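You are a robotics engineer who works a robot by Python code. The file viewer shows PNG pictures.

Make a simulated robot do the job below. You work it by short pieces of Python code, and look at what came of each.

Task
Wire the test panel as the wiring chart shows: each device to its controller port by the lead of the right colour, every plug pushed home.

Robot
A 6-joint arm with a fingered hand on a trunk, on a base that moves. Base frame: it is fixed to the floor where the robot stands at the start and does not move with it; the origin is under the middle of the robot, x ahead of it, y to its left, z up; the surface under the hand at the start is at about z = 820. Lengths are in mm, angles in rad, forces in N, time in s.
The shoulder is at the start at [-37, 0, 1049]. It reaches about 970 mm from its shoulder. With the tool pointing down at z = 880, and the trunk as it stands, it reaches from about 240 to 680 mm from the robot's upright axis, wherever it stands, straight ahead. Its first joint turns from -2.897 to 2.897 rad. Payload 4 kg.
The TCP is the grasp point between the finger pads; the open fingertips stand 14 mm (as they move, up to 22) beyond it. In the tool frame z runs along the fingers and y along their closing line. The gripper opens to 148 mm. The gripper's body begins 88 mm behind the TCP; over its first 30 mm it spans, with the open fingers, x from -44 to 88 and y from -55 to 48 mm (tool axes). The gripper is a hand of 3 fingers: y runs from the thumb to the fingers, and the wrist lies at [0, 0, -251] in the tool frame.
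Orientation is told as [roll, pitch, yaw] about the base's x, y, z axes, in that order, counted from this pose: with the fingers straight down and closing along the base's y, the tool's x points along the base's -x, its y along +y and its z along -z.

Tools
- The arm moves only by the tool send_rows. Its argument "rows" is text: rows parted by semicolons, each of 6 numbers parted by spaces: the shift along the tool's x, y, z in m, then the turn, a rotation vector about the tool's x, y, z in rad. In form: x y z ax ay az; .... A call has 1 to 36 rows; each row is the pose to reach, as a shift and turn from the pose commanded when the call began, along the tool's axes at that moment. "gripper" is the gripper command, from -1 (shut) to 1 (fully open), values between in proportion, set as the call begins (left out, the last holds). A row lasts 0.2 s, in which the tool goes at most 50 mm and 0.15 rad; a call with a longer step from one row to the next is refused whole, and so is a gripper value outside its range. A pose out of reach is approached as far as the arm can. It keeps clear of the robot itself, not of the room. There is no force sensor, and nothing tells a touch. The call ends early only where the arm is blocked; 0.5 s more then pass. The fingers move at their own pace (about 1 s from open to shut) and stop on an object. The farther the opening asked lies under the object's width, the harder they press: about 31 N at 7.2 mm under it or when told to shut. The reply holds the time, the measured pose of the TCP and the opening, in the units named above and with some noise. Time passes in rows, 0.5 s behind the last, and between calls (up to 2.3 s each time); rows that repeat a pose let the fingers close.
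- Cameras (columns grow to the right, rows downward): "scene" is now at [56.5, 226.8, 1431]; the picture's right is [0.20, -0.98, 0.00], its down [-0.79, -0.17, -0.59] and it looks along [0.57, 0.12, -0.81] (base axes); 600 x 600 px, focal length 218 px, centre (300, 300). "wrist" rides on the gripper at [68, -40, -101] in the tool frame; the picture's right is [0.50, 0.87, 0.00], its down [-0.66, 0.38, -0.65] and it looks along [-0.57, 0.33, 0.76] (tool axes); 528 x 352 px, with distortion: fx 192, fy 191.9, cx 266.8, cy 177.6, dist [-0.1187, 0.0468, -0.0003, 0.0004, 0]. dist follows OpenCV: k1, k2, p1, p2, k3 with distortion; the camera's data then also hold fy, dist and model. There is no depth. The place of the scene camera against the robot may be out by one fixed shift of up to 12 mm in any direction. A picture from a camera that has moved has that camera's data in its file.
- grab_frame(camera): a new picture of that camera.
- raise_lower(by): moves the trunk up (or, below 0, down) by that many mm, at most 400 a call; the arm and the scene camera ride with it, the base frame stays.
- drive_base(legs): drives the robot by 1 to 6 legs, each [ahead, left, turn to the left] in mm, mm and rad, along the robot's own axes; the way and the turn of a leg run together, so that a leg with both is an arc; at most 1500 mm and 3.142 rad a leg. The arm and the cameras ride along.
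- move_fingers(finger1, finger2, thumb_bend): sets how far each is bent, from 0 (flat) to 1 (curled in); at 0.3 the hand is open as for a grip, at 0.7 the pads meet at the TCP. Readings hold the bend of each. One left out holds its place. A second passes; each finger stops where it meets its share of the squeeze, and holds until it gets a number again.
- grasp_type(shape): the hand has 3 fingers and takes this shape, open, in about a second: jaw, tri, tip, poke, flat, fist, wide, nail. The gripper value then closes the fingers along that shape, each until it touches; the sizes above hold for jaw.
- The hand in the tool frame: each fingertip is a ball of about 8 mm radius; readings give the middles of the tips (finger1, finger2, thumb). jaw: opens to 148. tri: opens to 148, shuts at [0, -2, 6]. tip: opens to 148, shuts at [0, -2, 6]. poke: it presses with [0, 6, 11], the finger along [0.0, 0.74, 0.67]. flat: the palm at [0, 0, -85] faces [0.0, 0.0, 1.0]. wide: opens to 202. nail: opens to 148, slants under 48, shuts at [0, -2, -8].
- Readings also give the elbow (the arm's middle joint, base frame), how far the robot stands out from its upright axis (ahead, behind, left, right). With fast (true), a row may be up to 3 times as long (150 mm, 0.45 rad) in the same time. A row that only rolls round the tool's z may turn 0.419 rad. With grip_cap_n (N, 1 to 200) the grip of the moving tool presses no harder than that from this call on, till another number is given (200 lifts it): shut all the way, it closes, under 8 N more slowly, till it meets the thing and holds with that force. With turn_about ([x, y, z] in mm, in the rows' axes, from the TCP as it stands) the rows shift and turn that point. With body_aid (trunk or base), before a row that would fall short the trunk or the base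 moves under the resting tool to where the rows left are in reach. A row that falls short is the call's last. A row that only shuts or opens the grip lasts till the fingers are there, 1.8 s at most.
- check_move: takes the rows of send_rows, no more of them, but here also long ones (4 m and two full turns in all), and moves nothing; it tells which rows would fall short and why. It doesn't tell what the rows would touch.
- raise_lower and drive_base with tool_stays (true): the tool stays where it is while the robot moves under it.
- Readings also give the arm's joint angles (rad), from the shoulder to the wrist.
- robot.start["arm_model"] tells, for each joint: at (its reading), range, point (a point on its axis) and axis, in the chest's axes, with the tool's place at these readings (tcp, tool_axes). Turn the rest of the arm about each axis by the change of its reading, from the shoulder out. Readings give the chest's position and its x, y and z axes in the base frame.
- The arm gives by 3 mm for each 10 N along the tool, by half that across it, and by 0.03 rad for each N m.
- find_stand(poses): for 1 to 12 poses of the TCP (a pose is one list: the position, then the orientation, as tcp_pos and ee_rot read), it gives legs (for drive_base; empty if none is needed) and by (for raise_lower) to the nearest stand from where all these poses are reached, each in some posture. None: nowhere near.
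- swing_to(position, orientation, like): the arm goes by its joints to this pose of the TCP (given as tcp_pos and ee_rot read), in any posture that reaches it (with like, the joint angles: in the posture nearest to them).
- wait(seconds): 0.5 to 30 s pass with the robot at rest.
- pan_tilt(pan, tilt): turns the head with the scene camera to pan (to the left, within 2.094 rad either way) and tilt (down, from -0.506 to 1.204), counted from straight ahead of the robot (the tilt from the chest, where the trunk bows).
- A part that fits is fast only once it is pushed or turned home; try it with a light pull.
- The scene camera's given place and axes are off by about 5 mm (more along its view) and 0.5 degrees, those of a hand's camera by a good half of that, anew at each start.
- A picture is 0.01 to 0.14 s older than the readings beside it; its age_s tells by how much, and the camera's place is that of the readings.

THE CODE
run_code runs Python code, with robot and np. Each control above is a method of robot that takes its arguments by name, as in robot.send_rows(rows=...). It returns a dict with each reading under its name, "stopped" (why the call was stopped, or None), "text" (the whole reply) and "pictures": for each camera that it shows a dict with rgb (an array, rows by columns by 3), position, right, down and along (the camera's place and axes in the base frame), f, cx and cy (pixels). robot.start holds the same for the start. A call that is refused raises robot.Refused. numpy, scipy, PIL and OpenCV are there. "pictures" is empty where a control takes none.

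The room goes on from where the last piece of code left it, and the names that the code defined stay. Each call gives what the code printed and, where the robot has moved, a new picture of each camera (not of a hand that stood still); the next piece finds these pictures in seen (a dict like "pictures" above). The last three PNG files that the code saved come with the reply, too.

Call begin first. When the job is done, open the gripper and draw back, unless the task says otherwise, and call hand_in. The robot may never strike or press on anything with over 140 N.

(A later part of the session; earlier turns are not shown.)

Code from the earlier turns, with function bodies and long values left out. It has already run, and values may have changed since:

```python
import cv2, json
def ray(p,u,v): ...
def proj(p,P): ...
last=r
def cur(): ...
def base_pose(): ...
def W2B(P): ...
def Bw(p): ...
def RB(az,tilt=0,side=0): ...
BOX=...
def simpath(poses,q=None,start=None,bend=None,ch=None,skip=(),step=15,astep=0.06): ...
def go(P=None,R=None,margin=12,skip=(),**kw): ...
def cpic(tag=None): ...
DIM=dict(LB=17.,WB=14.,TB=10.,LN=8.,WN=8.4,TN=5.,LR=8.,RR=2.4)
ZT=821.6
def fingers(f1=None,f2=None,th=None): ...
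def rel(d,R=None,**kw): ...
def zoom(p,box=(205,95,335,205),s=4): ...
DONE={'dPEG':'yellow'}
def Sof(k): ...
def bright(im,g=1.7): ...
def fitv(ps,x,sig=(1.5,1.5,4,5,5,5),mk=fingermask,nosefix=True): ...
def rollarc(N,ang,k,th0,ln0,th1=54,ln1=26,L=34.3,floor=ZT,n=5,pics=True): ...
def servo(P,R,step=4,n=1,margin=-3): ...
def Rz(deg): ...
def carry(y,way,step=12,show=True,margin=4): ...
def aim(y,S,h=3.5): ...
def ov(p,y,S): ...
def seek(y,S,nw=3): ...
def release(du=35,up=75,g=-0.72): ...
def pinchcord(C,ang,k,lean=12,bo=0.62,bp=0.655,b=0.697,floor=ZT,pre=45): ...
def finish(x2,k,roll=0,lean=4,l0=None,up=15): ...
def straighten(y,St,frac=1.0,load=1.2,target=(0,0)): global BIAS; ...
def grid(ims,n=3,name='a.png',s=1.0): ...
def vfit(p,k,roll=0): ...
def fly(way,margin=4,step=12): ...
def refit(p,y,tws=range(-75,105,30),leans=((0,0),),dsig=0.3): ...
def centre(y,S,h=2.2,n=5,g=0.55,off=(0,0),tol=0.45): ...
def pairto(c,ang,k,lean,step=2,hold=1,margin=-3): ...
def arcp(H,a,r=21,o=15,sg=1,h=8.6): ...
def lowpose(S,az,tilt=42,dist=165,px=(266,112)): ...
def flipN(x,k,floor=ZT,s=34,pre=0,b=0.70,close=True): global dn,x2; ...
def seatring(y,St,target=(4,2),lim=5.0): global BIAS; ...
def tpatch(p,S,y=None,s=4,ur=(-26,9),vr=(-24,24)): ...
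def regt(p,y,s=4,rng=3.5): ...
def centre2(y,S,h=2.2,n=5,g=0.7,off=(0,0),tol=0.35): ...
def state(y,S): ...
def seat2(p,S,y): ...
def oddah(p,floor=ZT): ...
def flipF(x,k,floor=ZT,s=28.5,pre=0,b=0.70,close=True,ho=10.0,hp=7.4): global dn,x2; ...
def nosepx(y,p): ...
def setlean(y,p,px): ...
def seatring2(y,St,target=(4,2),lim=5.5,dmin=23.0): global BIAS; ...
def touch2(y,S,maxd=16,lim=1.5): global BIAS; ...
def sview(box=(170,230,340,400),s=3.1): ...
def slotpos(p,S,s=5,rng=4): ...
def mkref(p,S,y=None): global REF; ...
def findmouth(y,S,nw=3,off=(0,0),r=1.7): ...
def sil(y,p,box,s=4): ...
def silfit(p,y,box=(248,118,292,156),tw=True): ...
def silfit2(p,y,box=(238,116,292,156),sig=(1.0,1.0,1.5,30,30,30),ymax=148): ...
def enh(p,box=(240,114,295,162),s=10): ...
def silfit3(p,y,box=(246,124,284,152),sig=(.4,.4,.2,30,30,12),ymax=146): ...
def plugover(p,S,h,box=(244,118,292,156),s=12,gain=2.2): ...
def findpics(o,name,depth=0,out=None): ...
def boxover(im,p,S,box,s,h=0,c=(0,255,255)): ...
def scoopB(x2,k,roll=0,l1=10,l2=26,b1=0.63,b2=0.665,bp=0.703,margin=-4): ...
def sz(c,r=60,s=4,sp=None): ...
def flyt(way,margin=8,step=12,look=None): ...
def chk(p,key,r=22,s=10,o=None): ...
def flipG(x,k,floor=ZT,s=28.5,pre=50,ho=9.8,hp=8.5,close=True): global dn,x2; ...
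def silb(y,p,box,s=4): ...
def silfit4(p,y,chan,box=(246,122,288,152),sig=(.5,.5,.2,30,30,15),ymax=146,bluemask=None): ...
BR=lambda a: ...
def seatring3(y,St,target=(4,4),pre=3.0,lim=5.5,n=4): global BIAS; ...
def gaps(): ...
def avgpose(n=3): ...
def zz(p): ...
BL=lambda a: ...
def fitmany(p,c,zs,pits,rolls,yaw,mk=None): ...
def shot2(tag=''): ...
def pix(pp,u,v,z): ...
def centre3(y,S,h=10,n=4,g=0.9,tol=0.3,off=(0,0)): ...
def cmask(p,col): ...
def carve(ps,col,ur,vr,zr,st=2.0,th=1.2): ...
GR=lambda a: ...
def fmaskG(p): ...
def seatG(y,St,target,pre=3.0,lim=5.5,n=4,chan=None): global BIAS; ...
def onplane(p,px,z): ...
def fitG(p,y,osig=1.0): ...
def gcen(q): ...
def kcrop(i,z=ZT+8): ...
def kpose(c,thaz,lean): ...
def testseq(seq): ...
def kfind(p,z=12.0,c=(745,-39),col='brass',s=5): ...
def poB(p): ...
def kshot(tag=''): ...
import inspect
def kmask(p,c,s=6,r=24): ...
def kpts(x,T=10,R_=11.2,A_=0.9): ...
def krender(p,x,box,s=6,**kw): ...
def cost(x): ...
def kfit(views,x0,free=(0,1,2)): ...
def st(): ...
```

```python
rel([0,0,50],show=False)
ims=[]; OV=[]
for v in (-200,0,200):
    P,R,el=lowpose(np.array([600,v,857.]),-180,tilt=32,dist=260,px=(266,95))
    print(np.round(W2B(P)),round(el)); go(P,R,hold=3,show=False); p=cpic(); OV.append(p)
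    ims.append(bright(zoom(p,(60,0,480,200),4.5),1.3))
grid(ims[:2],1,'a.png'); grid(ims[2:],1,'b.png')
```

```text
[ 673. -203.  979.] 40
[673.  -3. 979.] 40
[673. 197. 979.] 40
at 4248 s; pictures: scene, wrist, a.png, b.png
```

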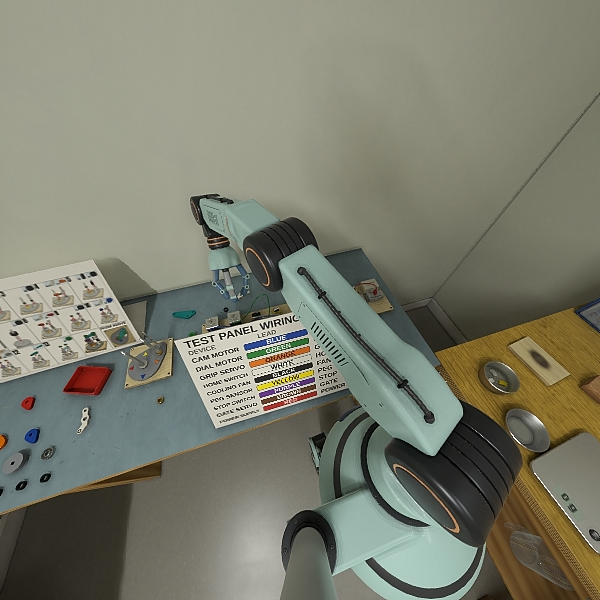

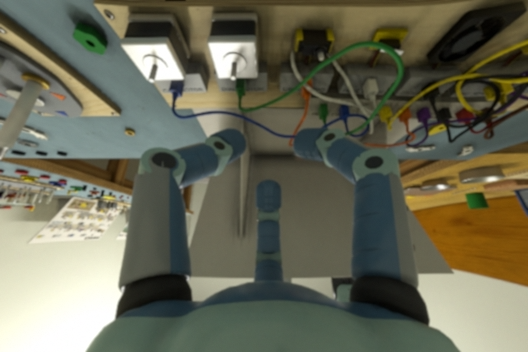

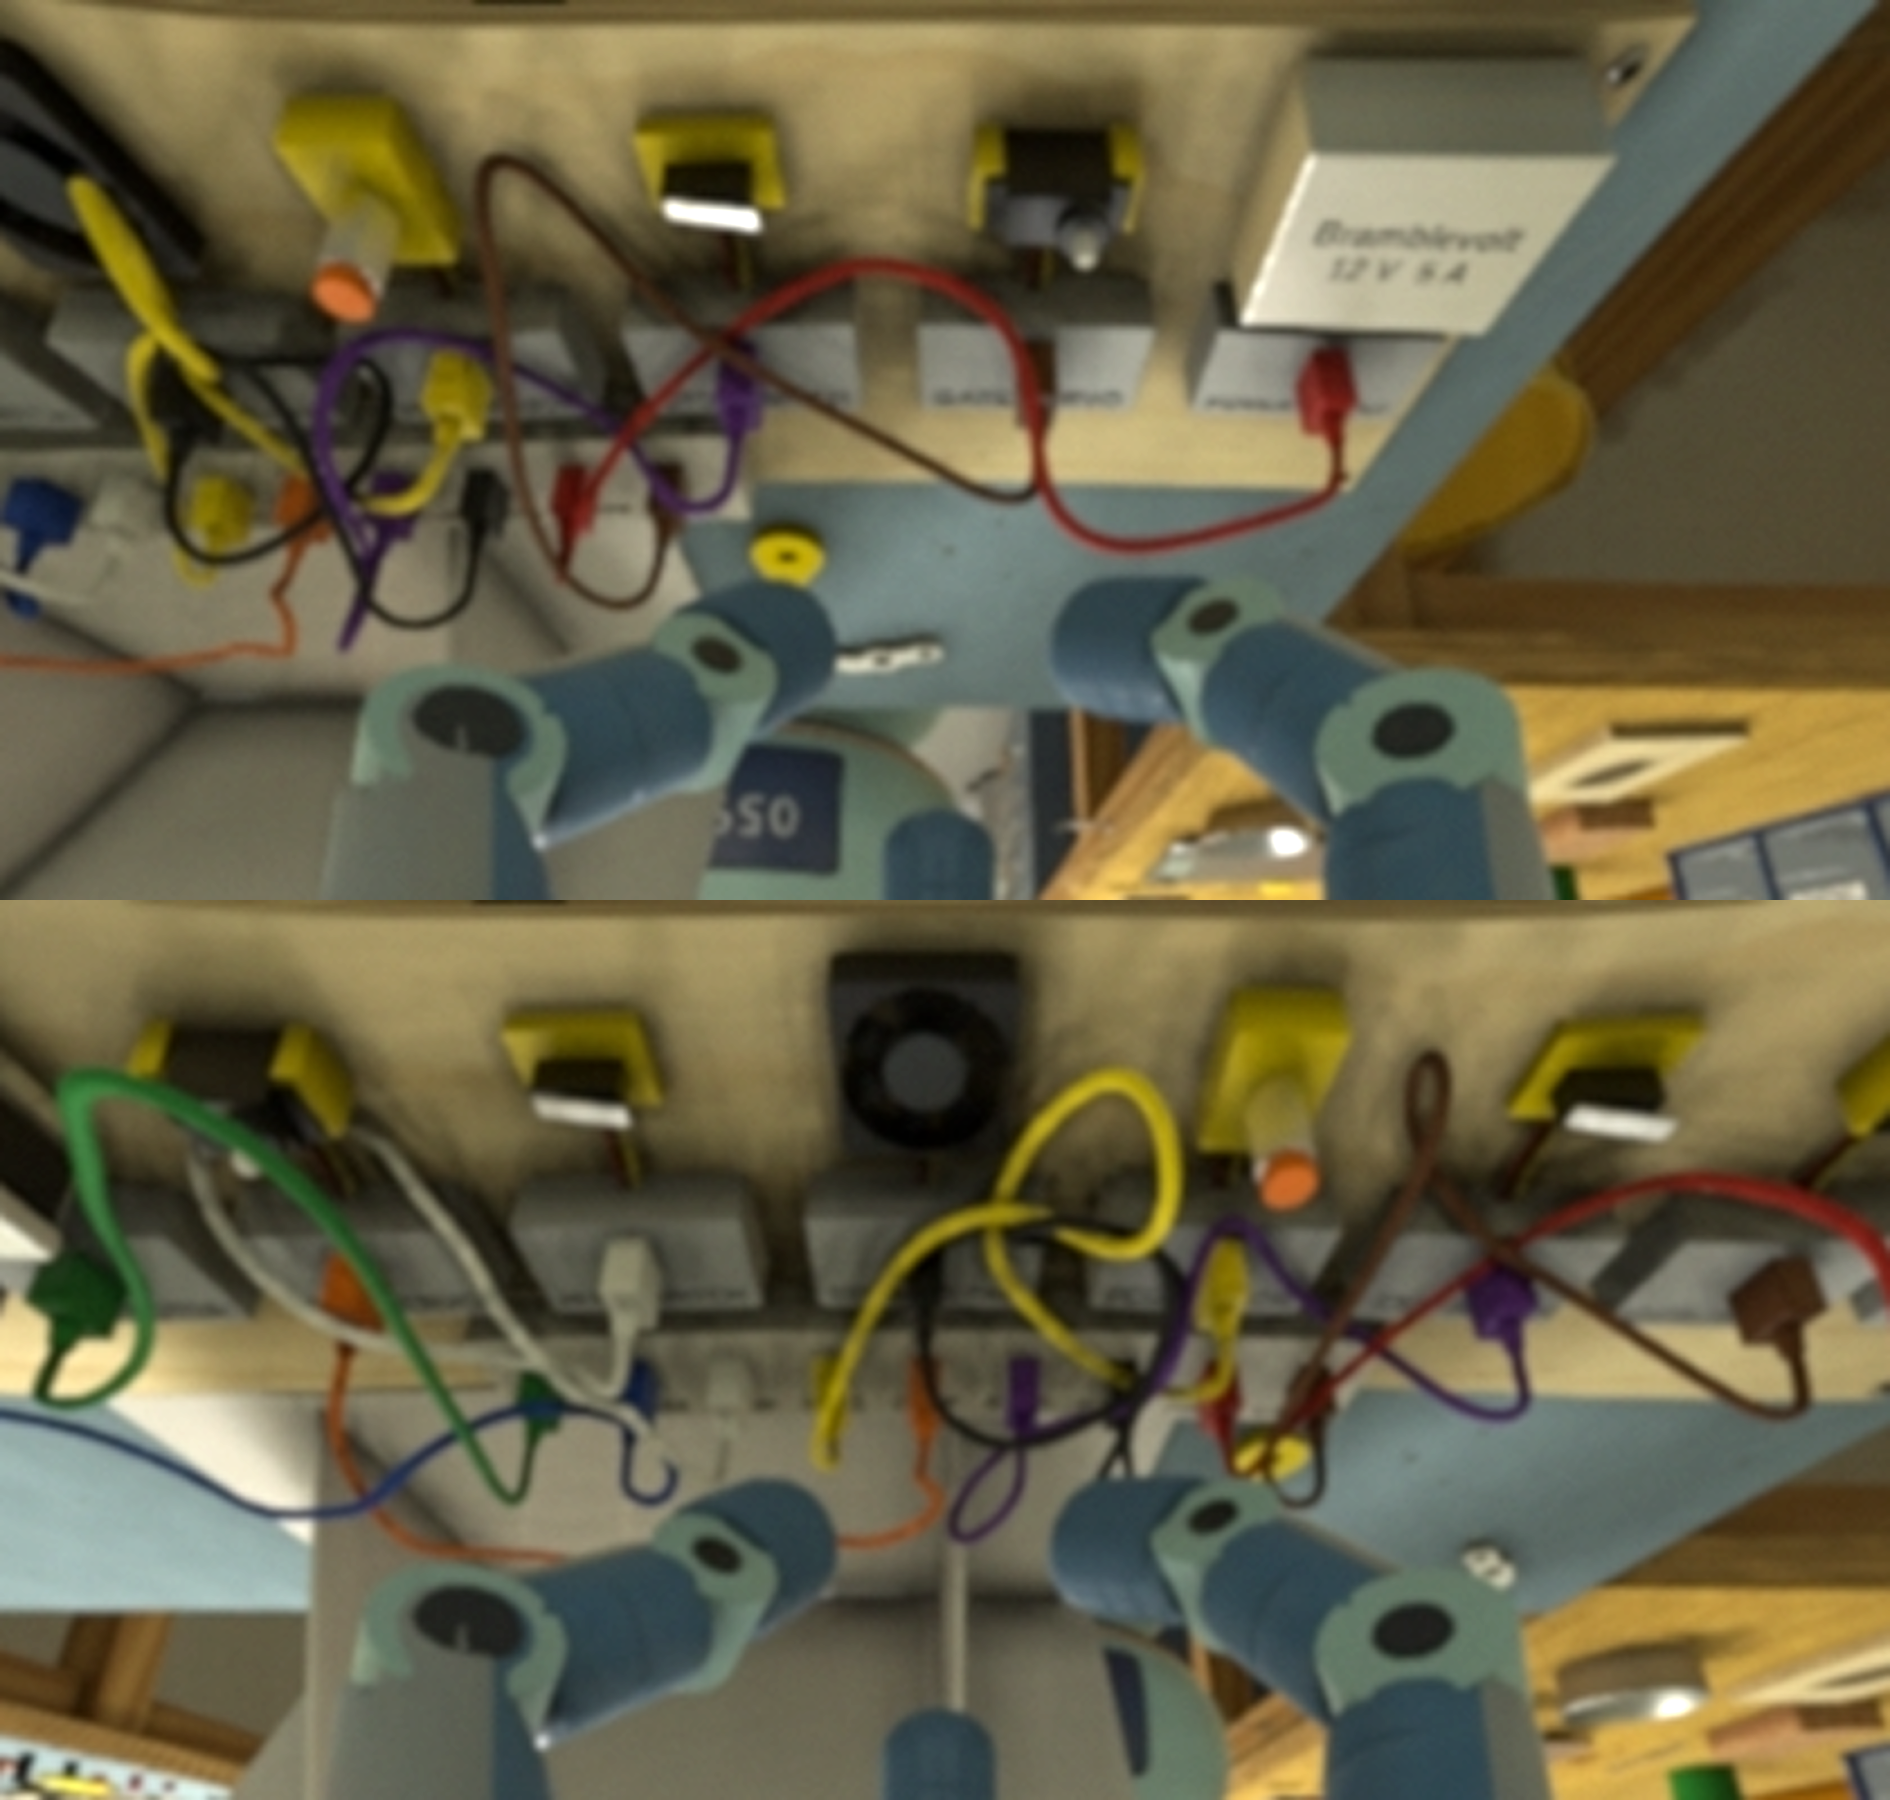

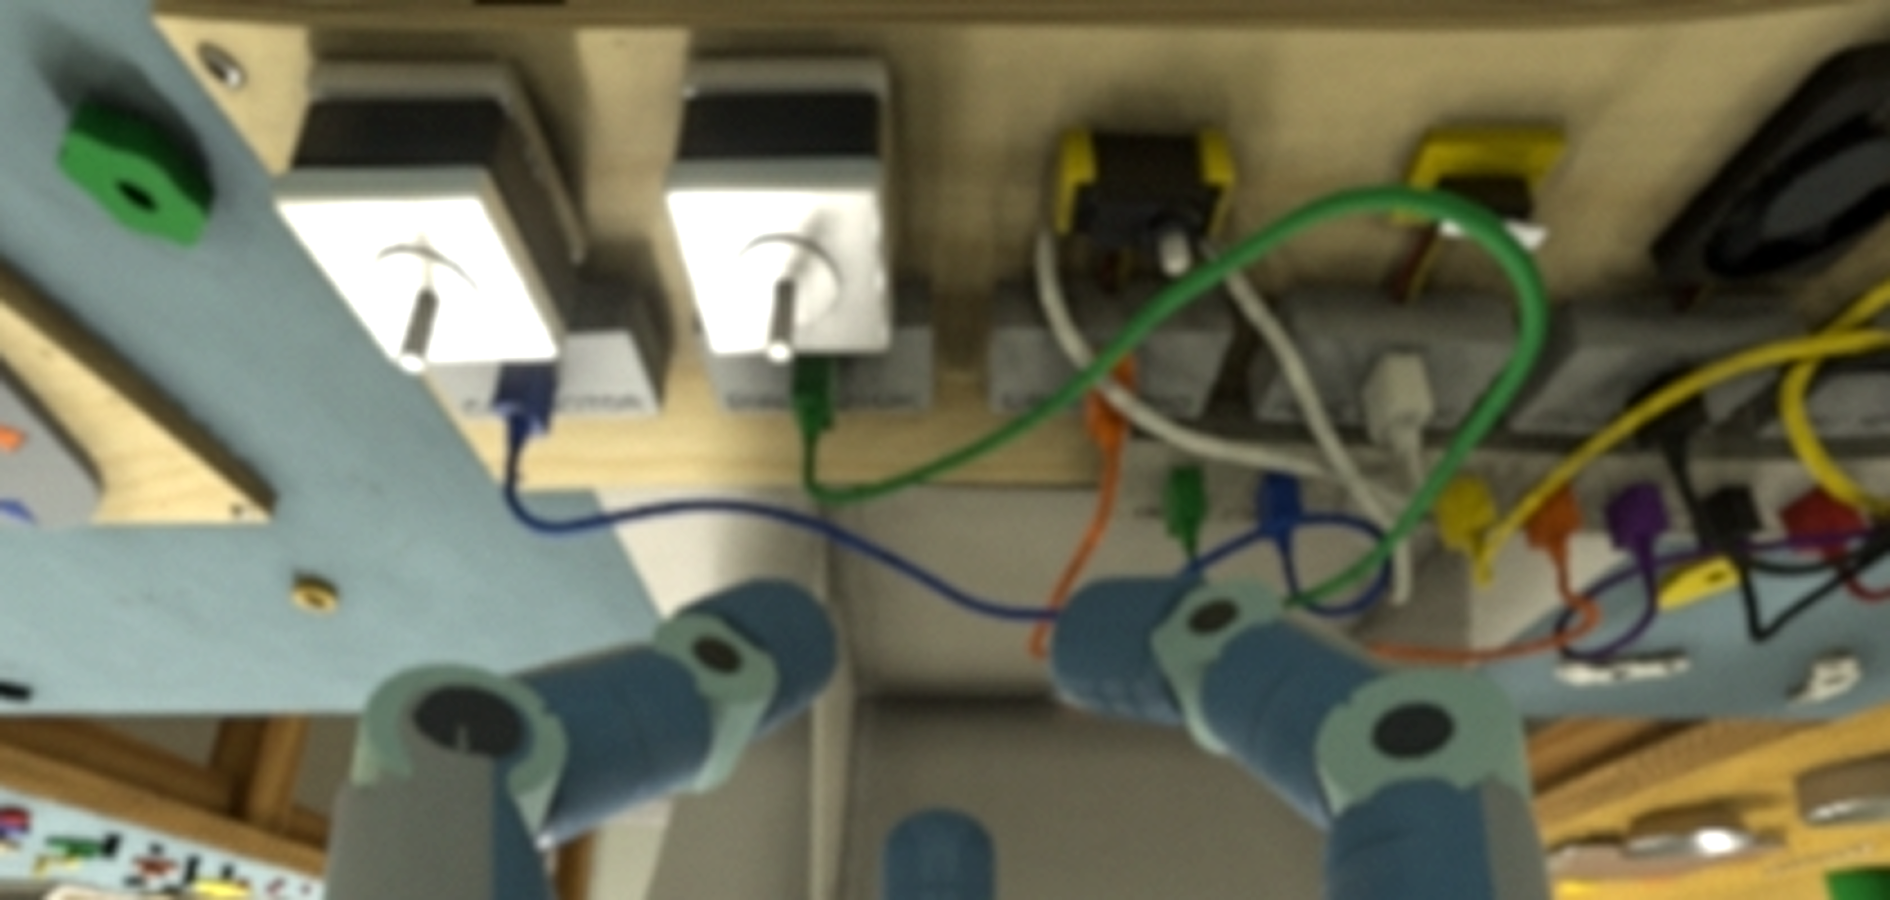

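```python
print(DIM)
def tri2(obs):
    M=np.zeros((3,3)); b=np.zeros(3)
    for p,(x,y) in obs:
        o,d=ray(p,60+x/4.5,y/4.5); d=d/np.linalg.norm(d); Q=np.eye(3)-np.outer(d,d); M+=Q; b+=Q@o
    return np.round(W2B(np.linalg.solve(M,b)))
print('green',tri2([(OV[1],(90,180)),(OV[2],(1420,190))]))
print('yellow',tri2([(OV[0],(80,185)),(OV[1],(1115,175))]))
print('brown',tri2([(OV[0],(500,160)),(OV[1],(1430,155))]))
print('red',tri2([(OV[0],(880,265)),(OV[1],(1700,280))]))
print('purple',tri2([(OV[0],(345,645)),(OV[1],(965,635))]))
print('black',tri2([(OV[0],(230,555)),(OV[1],(1010,540))]))
```

```text
{'LB': 18.0, 'WB': 13.8, 'TB': 8.6, 'LN': 8.1, 'WN': 8.1, 'TN': 4.0, 'LR': 8.0, 'RR': 2.4}
green [708. 125. 902.]
yellow [683. -36. 869.]
brown [ 672. -108.  845.]
red [ 646. -188.  849.]
purple [560. -12. 903.]
black [618. -21. 907.]
at 4248 s; pictures: none, as the robot has not moved
```

```python
SV=[]
for v in (270,190,110,50,-10,-70,-130,-190,-270):
    P,R,el=lowpose(np.array([592,v,857.]),-180,tilt=30,dist=208,px=(266,92))
    go(P,R,hold=3,show=False); p=cpic(); SV.append((v,p))
print(np.round(W2B(P)),round(el))
ims=[]
order=sorted(DONE,key=lambda k:(k[0],-Sof(k)[1]))
def tile(p,k,r=16,s=10):
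    S=Sof(k); c=proj(p,Bw(S+[0,0,9])); box=(int(c[0]-r),int(c[1]-r),int(c[0]+r),int(c[1]+r))
    z=bright(zoom(p,box,s),1.4).copy(); z=boxover(z,p,S,box,s); cv2.putText(z,k+' '+DONE[k],(4,16),0,0.6,(255,255,255),2); return z
for k in order:
    v,p=min(SV,key=lambda a:abs(abs(a[0]-Sof(k)[1])-45)); ims.append(tile(p,k))
grid(ims,6)
```

```text
[ 621. -273.  948.] 43
at 4259 s; pictures: scene, wrist, a.png
```

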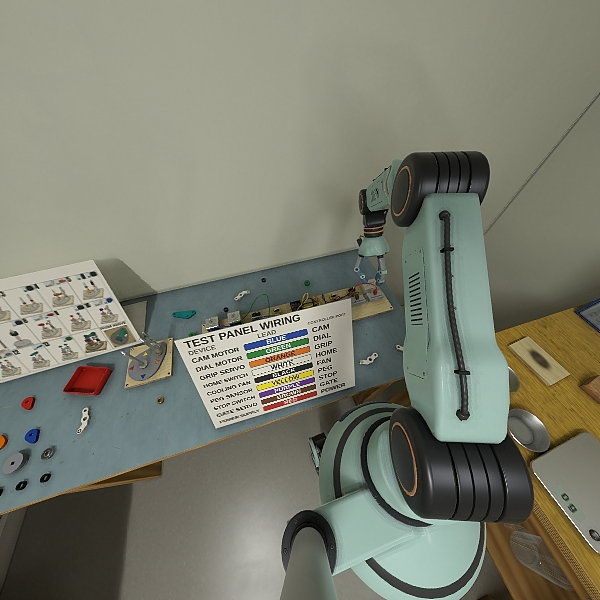

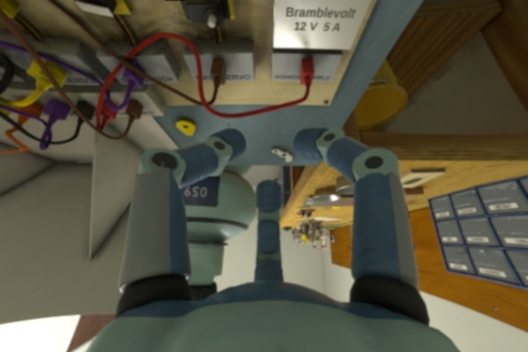

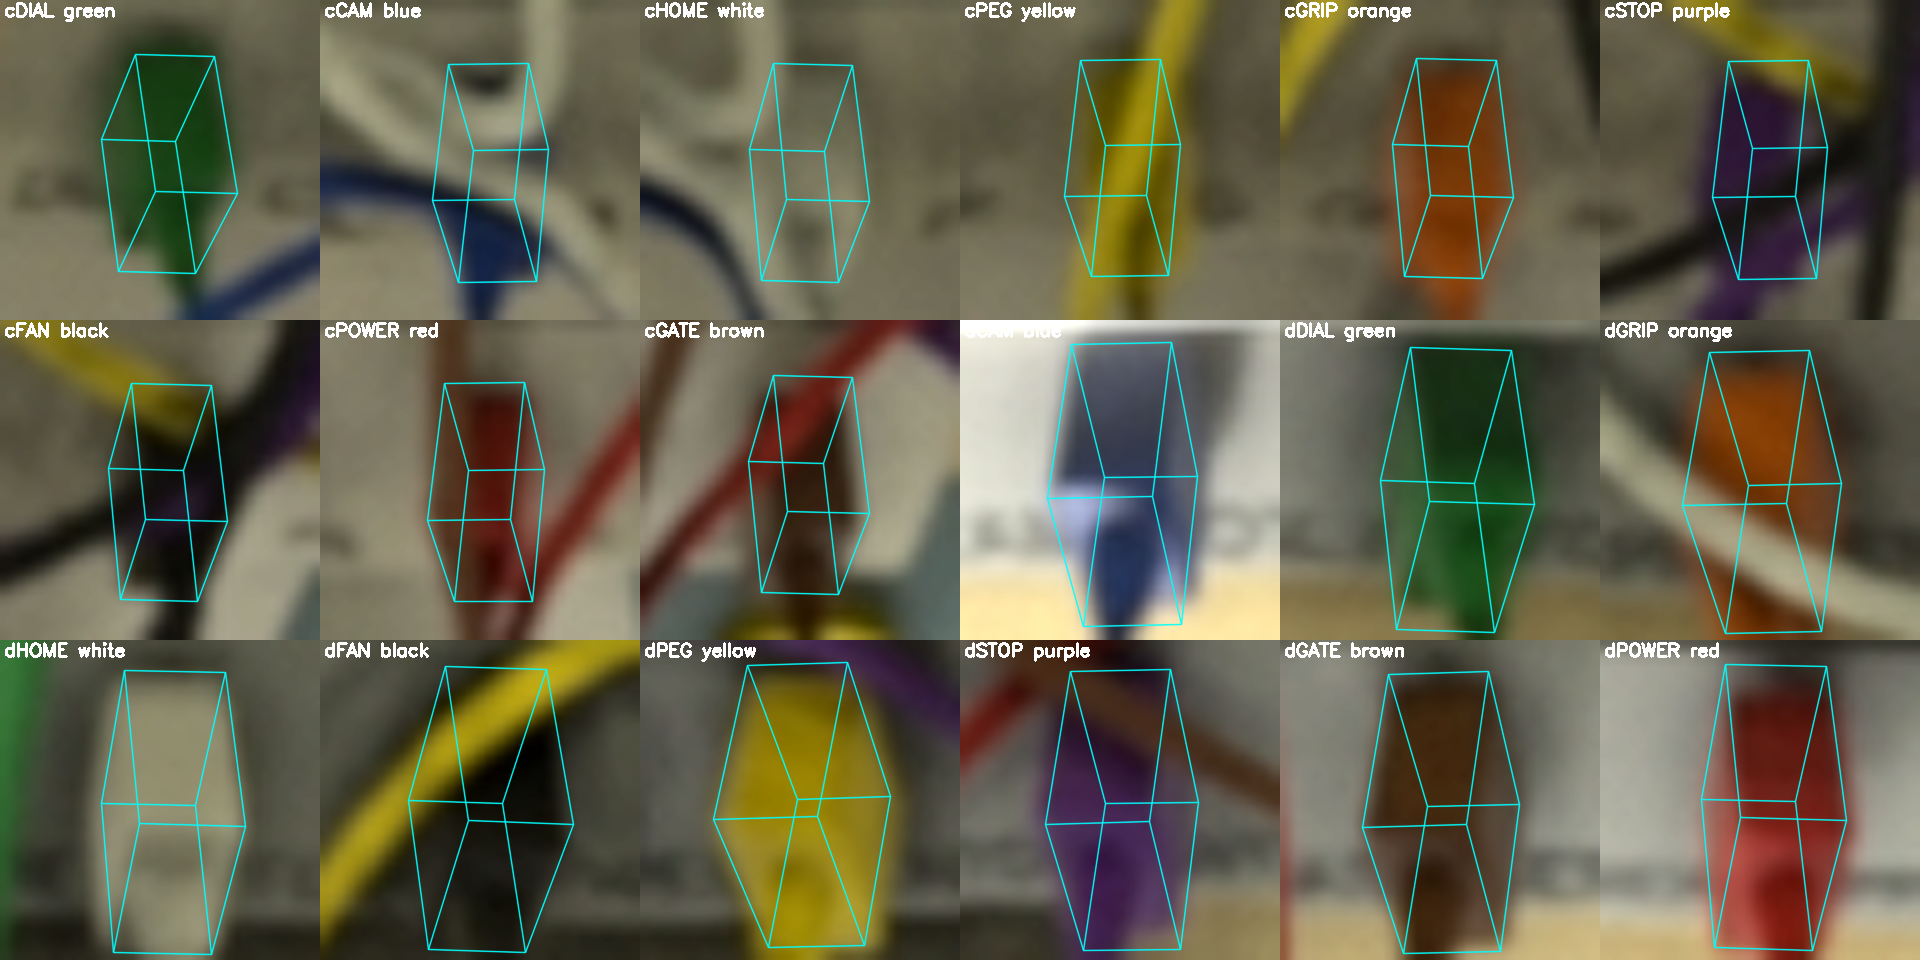

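```python
import time; t0=time.time()
obs=[]
for i,(v,p) in enumerate(SV):
    for k in order:
        S=Sof(k)
        if abs(S[1]-v)>135: continue
        try:
            x,e,im=fitv([p],[S[0],S[1],S[2]+1,0,0,0],sig=(.1,1.5,5,.5,.5,.5))
            obs.append((i,k,x[2]-S[2],e,S[1]-v,x[1]-S[1]))
        except Exception as ex: print(k,v,ex)
print(len(obs),time.time()-t0)
nP=len(SV); M=np.zeros((len(obs),18+nP)); y=np.array([o[2] for o in obs])
for r,o in enumerate(obs): M[r,order.index(o[1])]=1; M[r,18+o[0]]=1
w=np.ones(len(obs))
for it in range(20):
    Mw=np.vstack([M*w[:,None],np.hstack([np.zeros((nP,18)),0.15*np.eye(nP)])]); sol=np.linalg.lstsq(Mw,np.r_[y*w,np.zeros(nP)],rcond=None)[0]
    r_=y-M@sol; w=1/np.sqrt(1+(r_/0.6)**2)
print('pic offsets',np.round(sol[18:],1))
for j,k in enumerate(order): print(k,DONE[k],'h %.1f'%sol[j],[round(o[2]-sol[18+o[0]],1) for o in obs if o[1]==k])
```

```text
71 23.117176294326782
pic offsets [-1.4 -2.   0.1  0.7 -0.5  2.1  1.5 -1.1  0.6]
cDIAL green h -2.4 [np.float64(-2.3), np.float64(-2.1), np.float64(-2.8), np.float64(-7.6)]
cCAM blue h -1.2 [np.float64(-1.1), np.float64(-3.7), np.float64(-0.8), np.float64(-1.5)]
cHOME white h -6.0 [np.float64(-8.5), np.float64(-6.3), np.float64(6.6), np.float64(7.7), np.float64(-5.4)]
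cPEG yellow h -2.7 [np.float64(2.2), np.float64(0.5), np.float64(-2.9), np.float64(-10.1)]
cGRIP orange h -2.6 [np.float64(-2.6), np.float64(-0.1), np.float64(-2.4), np.float64(-2.9), np.float64(-2.7)]
cSTOP purple h -0.5 [np.float64(-2.0), np.float64(-0.2), np.float64(-0.4), np.float64(-3.3)]
cFAN black h -0.3 [np.float64(0.0), np.float64(-0.3), np.float64(-2.3), np.float64(-0.8), np.float64(0.1)]
cPOWER red h -1.5 [np.float64(-2.6), np.float64(-1.5), np.float64(-1.6), np.float64(-1.1)]
cGATE brown h -1.0 [np.float64(-1.2), np.float64(-0.9), np.float64(-0.4), np.float64(-2.1)]
dCAM blue h -1.5 [np.float64(-1.6), np.float64(-1.4)]
dDIAL green h -1.4 [np.float64(-1.4), np.float64(-2.4), np.float64(-0.9)]
dGRIP orange h 3.1 [np.float64(3.2), np.float64(3.3), np.float64(0.9), np.float64(3.1)]
dHOME white h 1.5 [np.float64(1.4), np.float64(1.5), np.float64(1.4), np.float64(1.7)]
dFAN black h -1.1 [np.float64(-4.8), np.float64(-8.6), np.float64(2.4), np.float64(-1.2), np.float64(3.8)]
dPEG yellow h 0.3 [np.float64(-3.9), np.float64(1.7), np.float64(0.2), np.float64(0.4), np.float64(0.1)]
dSTOP purple h -2.6 [np.float64(-2.5), np.float64(-1.2), np.float64(-3.1), np.float64(-2.6)]
dGATE brown h -1.5 [np.float64(-1.7), np.float64(-1.4), np.float64(-1.5)]
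dPOWER red h -0.1 [np.float64(-0.0), np.float64(-0.1)]
at 4259 s; pictures: none, as the robot has not moved
```

```python
ims=[]
for k in ('dGRIP','dDIAL','dHOME'):
    for v,p in SV[:4]:
        ims.append(tile(p,k,r=24,s=8))
grid(ims,4)
```

```text
at 4259 s; pictures: a.png
```

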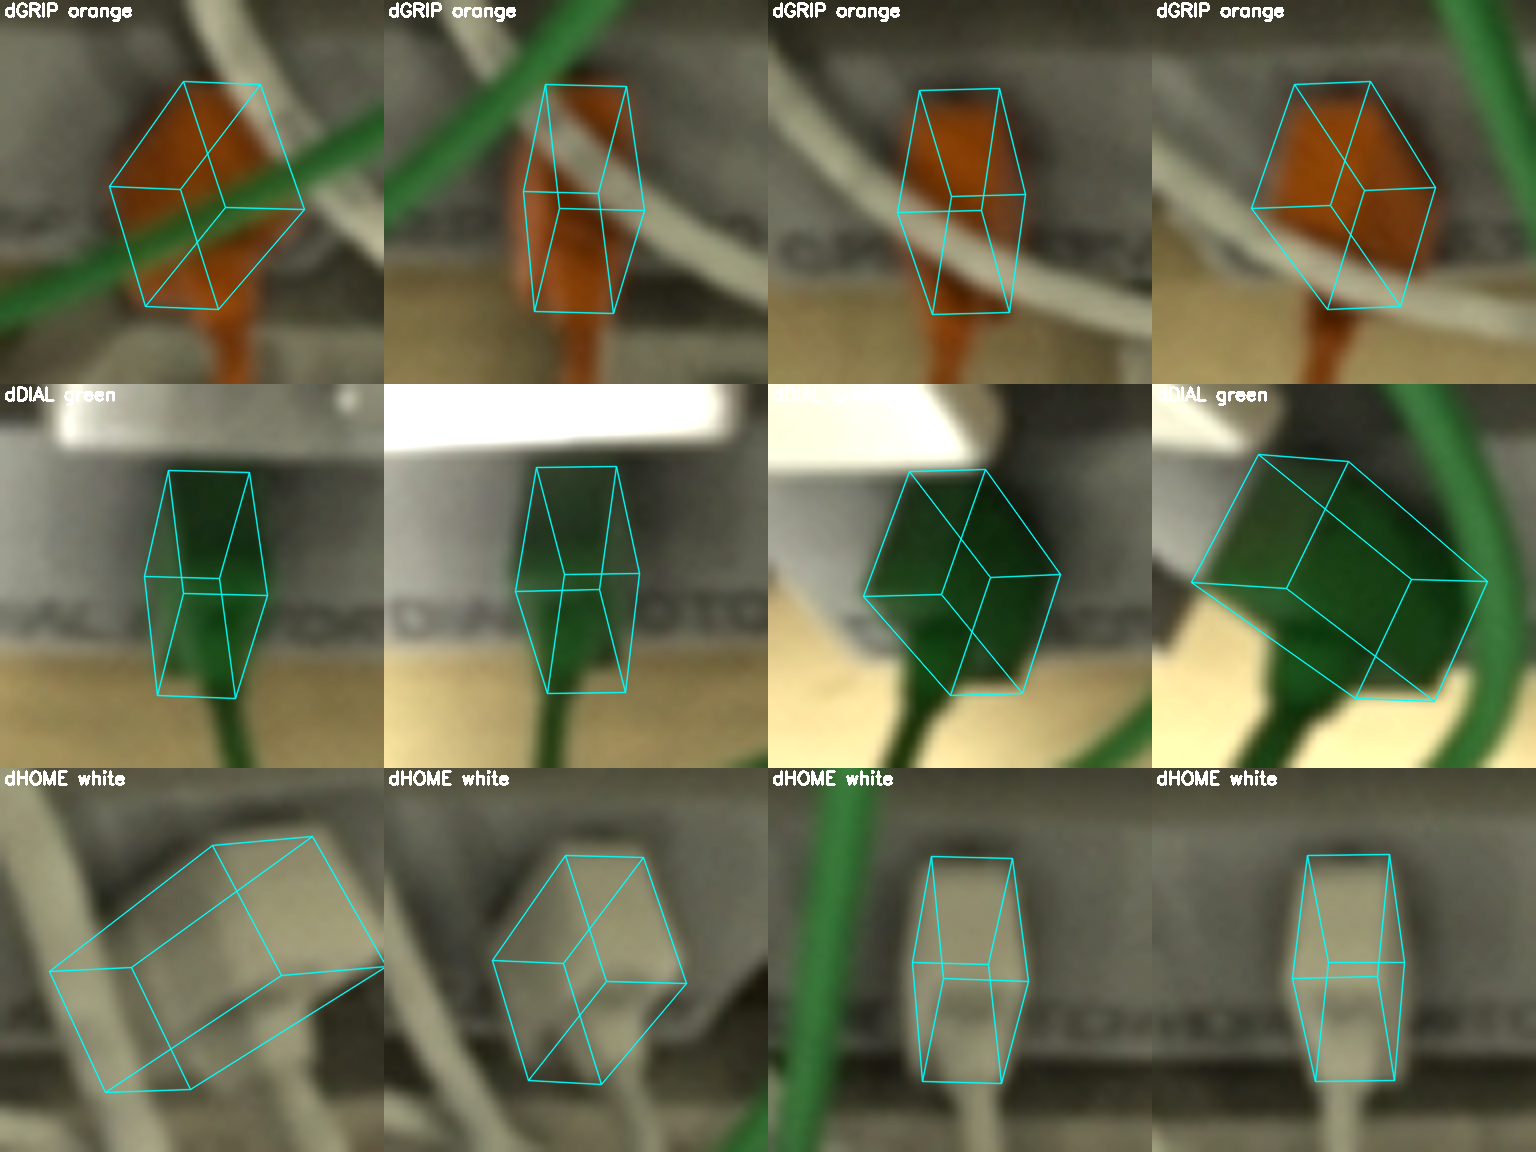

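```python
rel([0,0,45],show=False)
S=Sof('dGRIP')
for az in (-180,-150,-135,-110,-90,-205):
    for tilt,dist,px in ((50,165,(266,60)),(58,165,(266,65))):
        P,R,el=lowpose(S+[0,0,4],az,tilt=tilt,dist=dist,px=px)
        P0,Ra=base_pose()
        s=simpath([(P+[0,0,50],R),(P,R)]); print(az,tilt,np.round(W2B(P)),round(el),s['ok'],s['clear'],s.get('jm'),s.get('dq'))
```

```text
-180 50 [629. 150. 936.] 31 False (30.9, 'wall', 'wrist') 0.02 0.07
-180 58 [641. 150. 931.] 22 False (-3.6, 'chart', 'upper') -0.3359199018679364 None
-150 50 [629. 154. 936.] 31 False (37.3, 'shD', 'finger') -0.11 0.11
-150 58 [640. 160. 931.] 22 False (28.7, 'wall', 'wrist') -0.24544650863725126 None
-135 50 [628. 156. 936.] 31 False (44.3, 'sv1', 'finger') -0.04 0.09
-135 58 [637. 165. 931.] 22 False (33.9, 'chart', 'upper') -0.24683467506016665 None
-110 50 [626. 159. 936.] 31 True (27.3, 'shC', 'cam') 0.2 0.05
-110 58 [630. 171. 931.] 22 False (4.0, 'shC', 'cam') -0.01 0.08
-90 50 [623. 160. 936.] 31 True (37.8, 'shD', 'finger') 0.43 0.04
-90 58 [623. 173. 931.] 22 True (22.7, 'shD', 'finger') 0.28 0.04
-205 50 [627. 147. 936.] 31 True (44.4, 'sv1', 'finger') 0.29 0.03
-205 58 [639. 142. 931.] 22 True (22.1, 'wall', 'wrist') 0.1 0.04
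at 4259 s; pictures: scene, wrist
```

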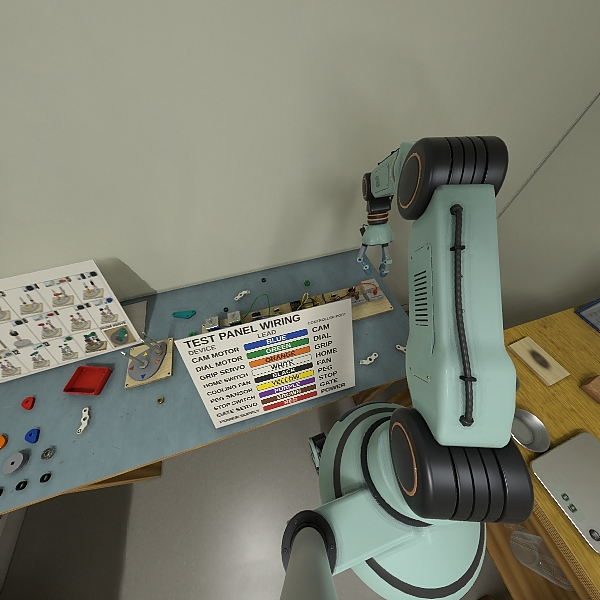

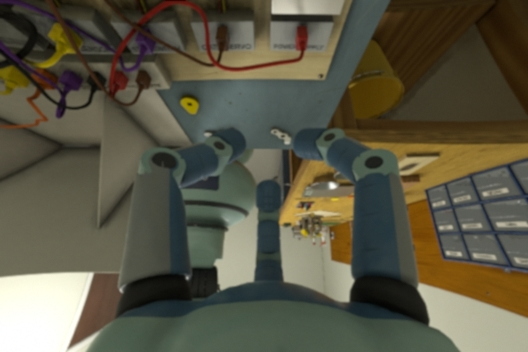

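```python
LV={}
def lowshot(k,az,tilt=53,dist=175,px=(266,58),du=0):
    P,R,el=lowpose(Sof(k)+[du,0,4],az,tilt=tilt,dist=dist,px=px)
    P0,Ra=base_pose()
    up=max(0,975-P0[2])
    if up>0: go(P0+[0,0,up],Ra,show=False)
    go(P+[0,0,max(0,975-P[2])],R,show=False); go(P,R,hold=3,show=False,step=20); p=cpic(); LV[(k,az)]=p
    print(k,az,np.round(W2B(P)),round(el)); return p
ims=[]
for k in ('dGRIP','dHOME','dFAN','dPEG'):
    p=lowshot(k,-90); ims.append(tile(p,k,r=24,s=10)); 
for k in ('dGRIP','dHOME','dFAN','dPEG'):
    p=LV[(k,-90)]; c=proj(p,Bw(Sof(k)+[0,0,9])); r=24; ims.append(bright(zoom(p,(int(c[0]-r),int(c[1]-r),int(c[0]+r),int(c[1]+r)),10),1.4))
grid(ims,4)
```

```text
dGRIP -90 [624. 173. 942.] 29
dHOME -90 [624.  97. 942.] 29
dFAN -90 [623.  21. 942.] 29
dPEG -90 [623. -55. 942.] 29
at 4272 s; pictures: scene, wrist, a.png
```

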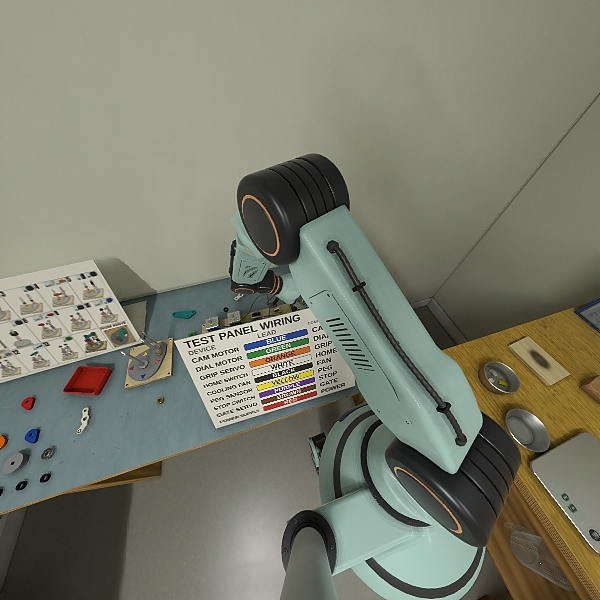

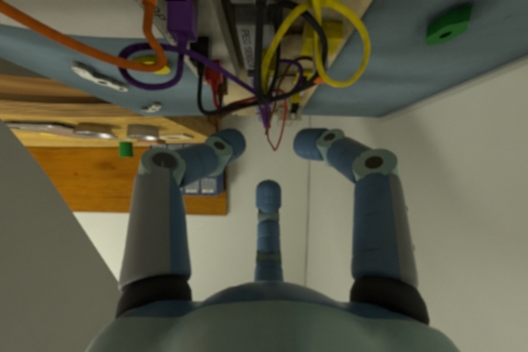

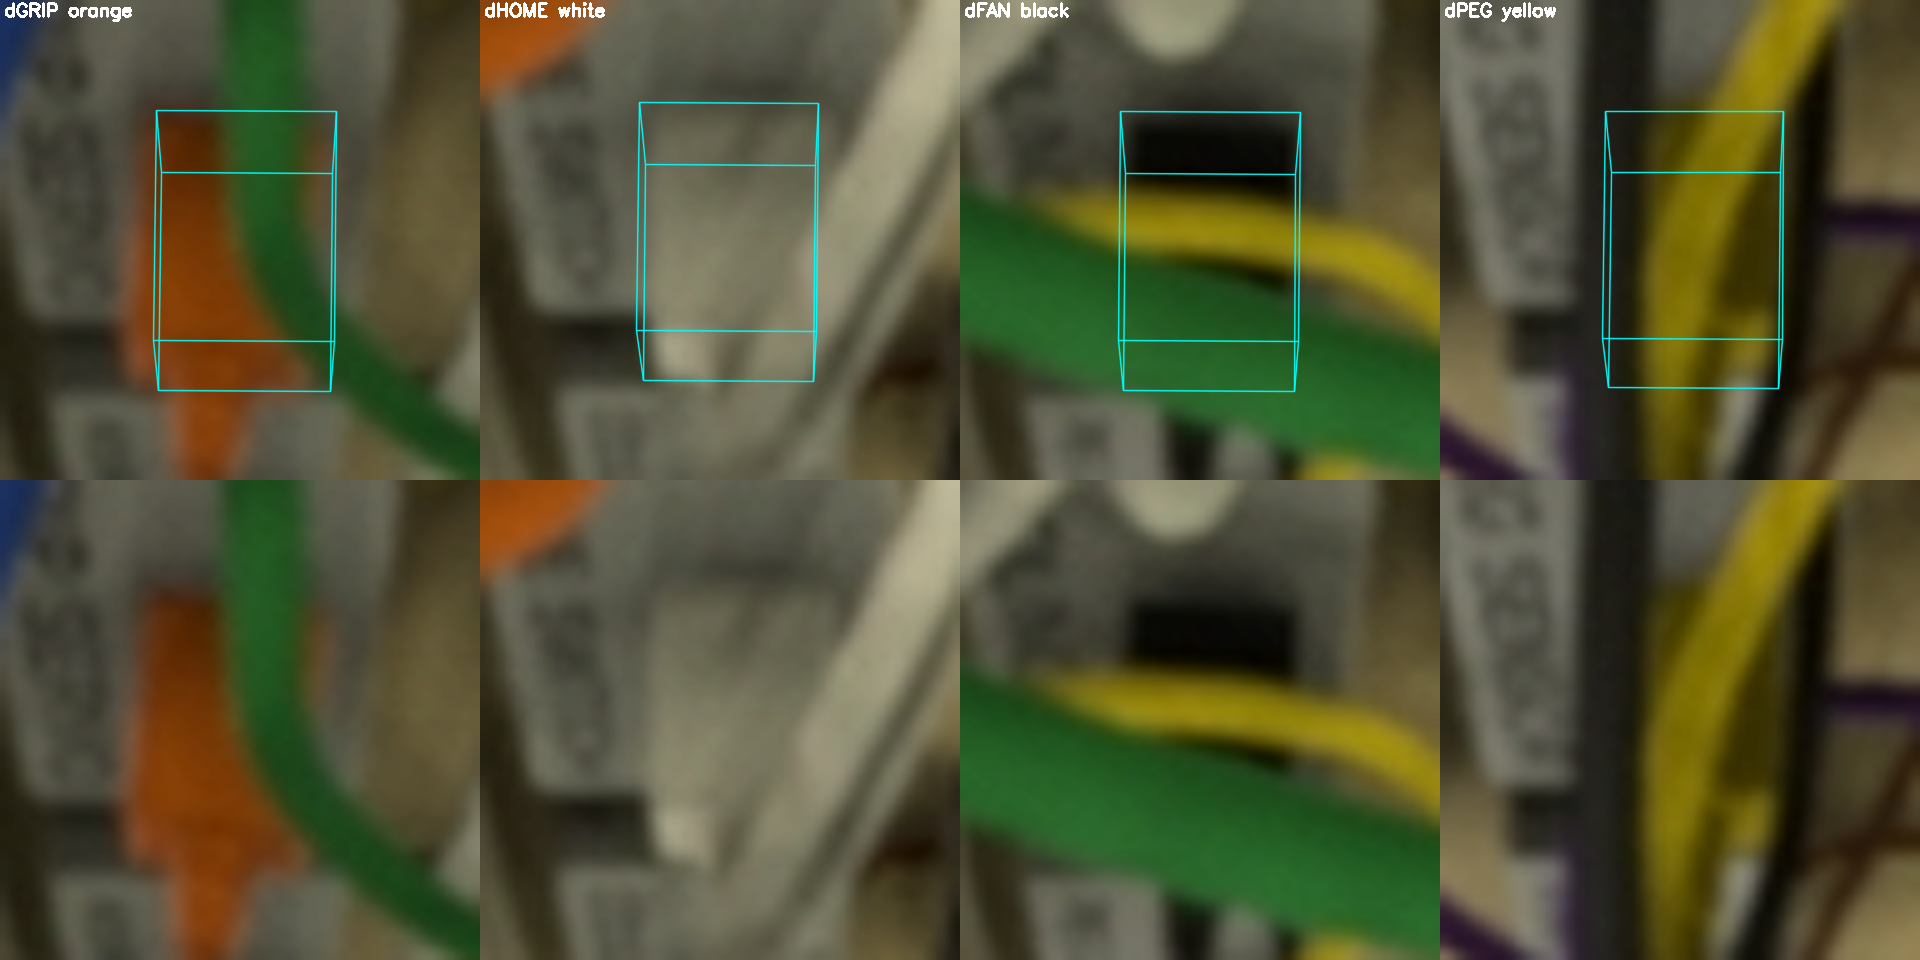

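```python
ims=[]; GV=[]
for az in (-100,-80,-65):
    p=lowshot('dGRIP',az,tilt=52,dist=170); GV.append(p); ims.append(tile(p,'dGRIP',r=24,s=10))
for p in GV:
    c=proj(p,Bw(Sof('dGRIP')+[0,0,9])); r=24; ims.append(bright(zoom(p,(int(c[0]-r),int(c[1]-r),int(c[0]+r),int(c[1]+r)),10),1.6))
grid(ims,3)
```

```text
dGRIP -100 [626. 166. 939.] 30
dGRIP -80 [621. 167. 939.] 30
Traceback (most recent call last):
  File "code699", line 3, in <module>
    p=lowshot('dGRIP',az,tilt=52,dist=170); GV.append(p); ims.append(tile(p,'dGRIP',r=24,s=10))
  File "code698", line 7, in lowshot
    go(P+[0,0,max(0,975-P[2])],R,show=False); go(P,R,hold=3,show=False,step=20); p=cpic(); LV[(k,az)]=p
                                              ~~^^^^^^^^^^^^^^^^^^^^^^^^^^^^^^^
  File "code23", line 17, in go
    if not s['ok'] or s['clear'][0]<margin: raise RuntimeError('path check: %s'%s)
                                            ^^^^^^^^^^^^^^^^^^^^^^^^^^^^^^^^^^^^^^
RuntimeError: path check: {'ok': np.True_, 'why': '', 'q': array([-0.8,  0.9,  0. ,  1.6, -0.9,  1.3,  1.5]), 'clear': (-9.3, 'chart', 'wrist'), 'jm': np.float64(0.72), 'dq': np.float64(0.02)}
at 4280 s; pictures: scene, wrist
```

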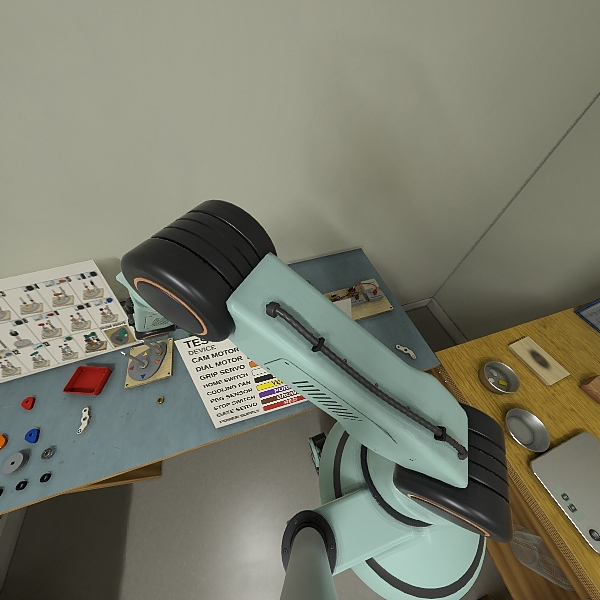

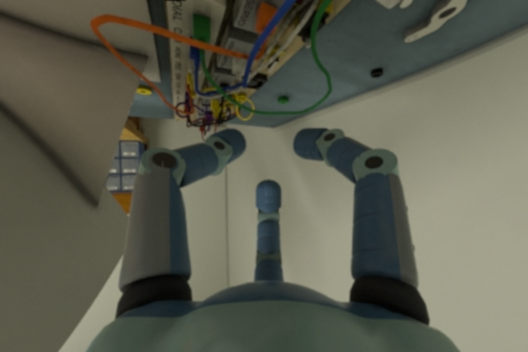

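```python
P0,Ra=base_pose()
go(P0+[0,0,15],RB(-95,45),show=False)
ims=[]
for p in GV: ims.append(tile(p,'dGRIP',r=30,s=10))
for p in GV:
    c=proj(p,Bw(Sof('dGRIP')+[0,0,9])); r=30; ims.append(bright(zoom(p,(int(c[0]-r),int(c[1]-r),int(c[0]+r),int(c[1]+r)),10),1.6))
grid(ims,2)
```

```text
at 4281 s; pictures: scene, wrist, a.png
```

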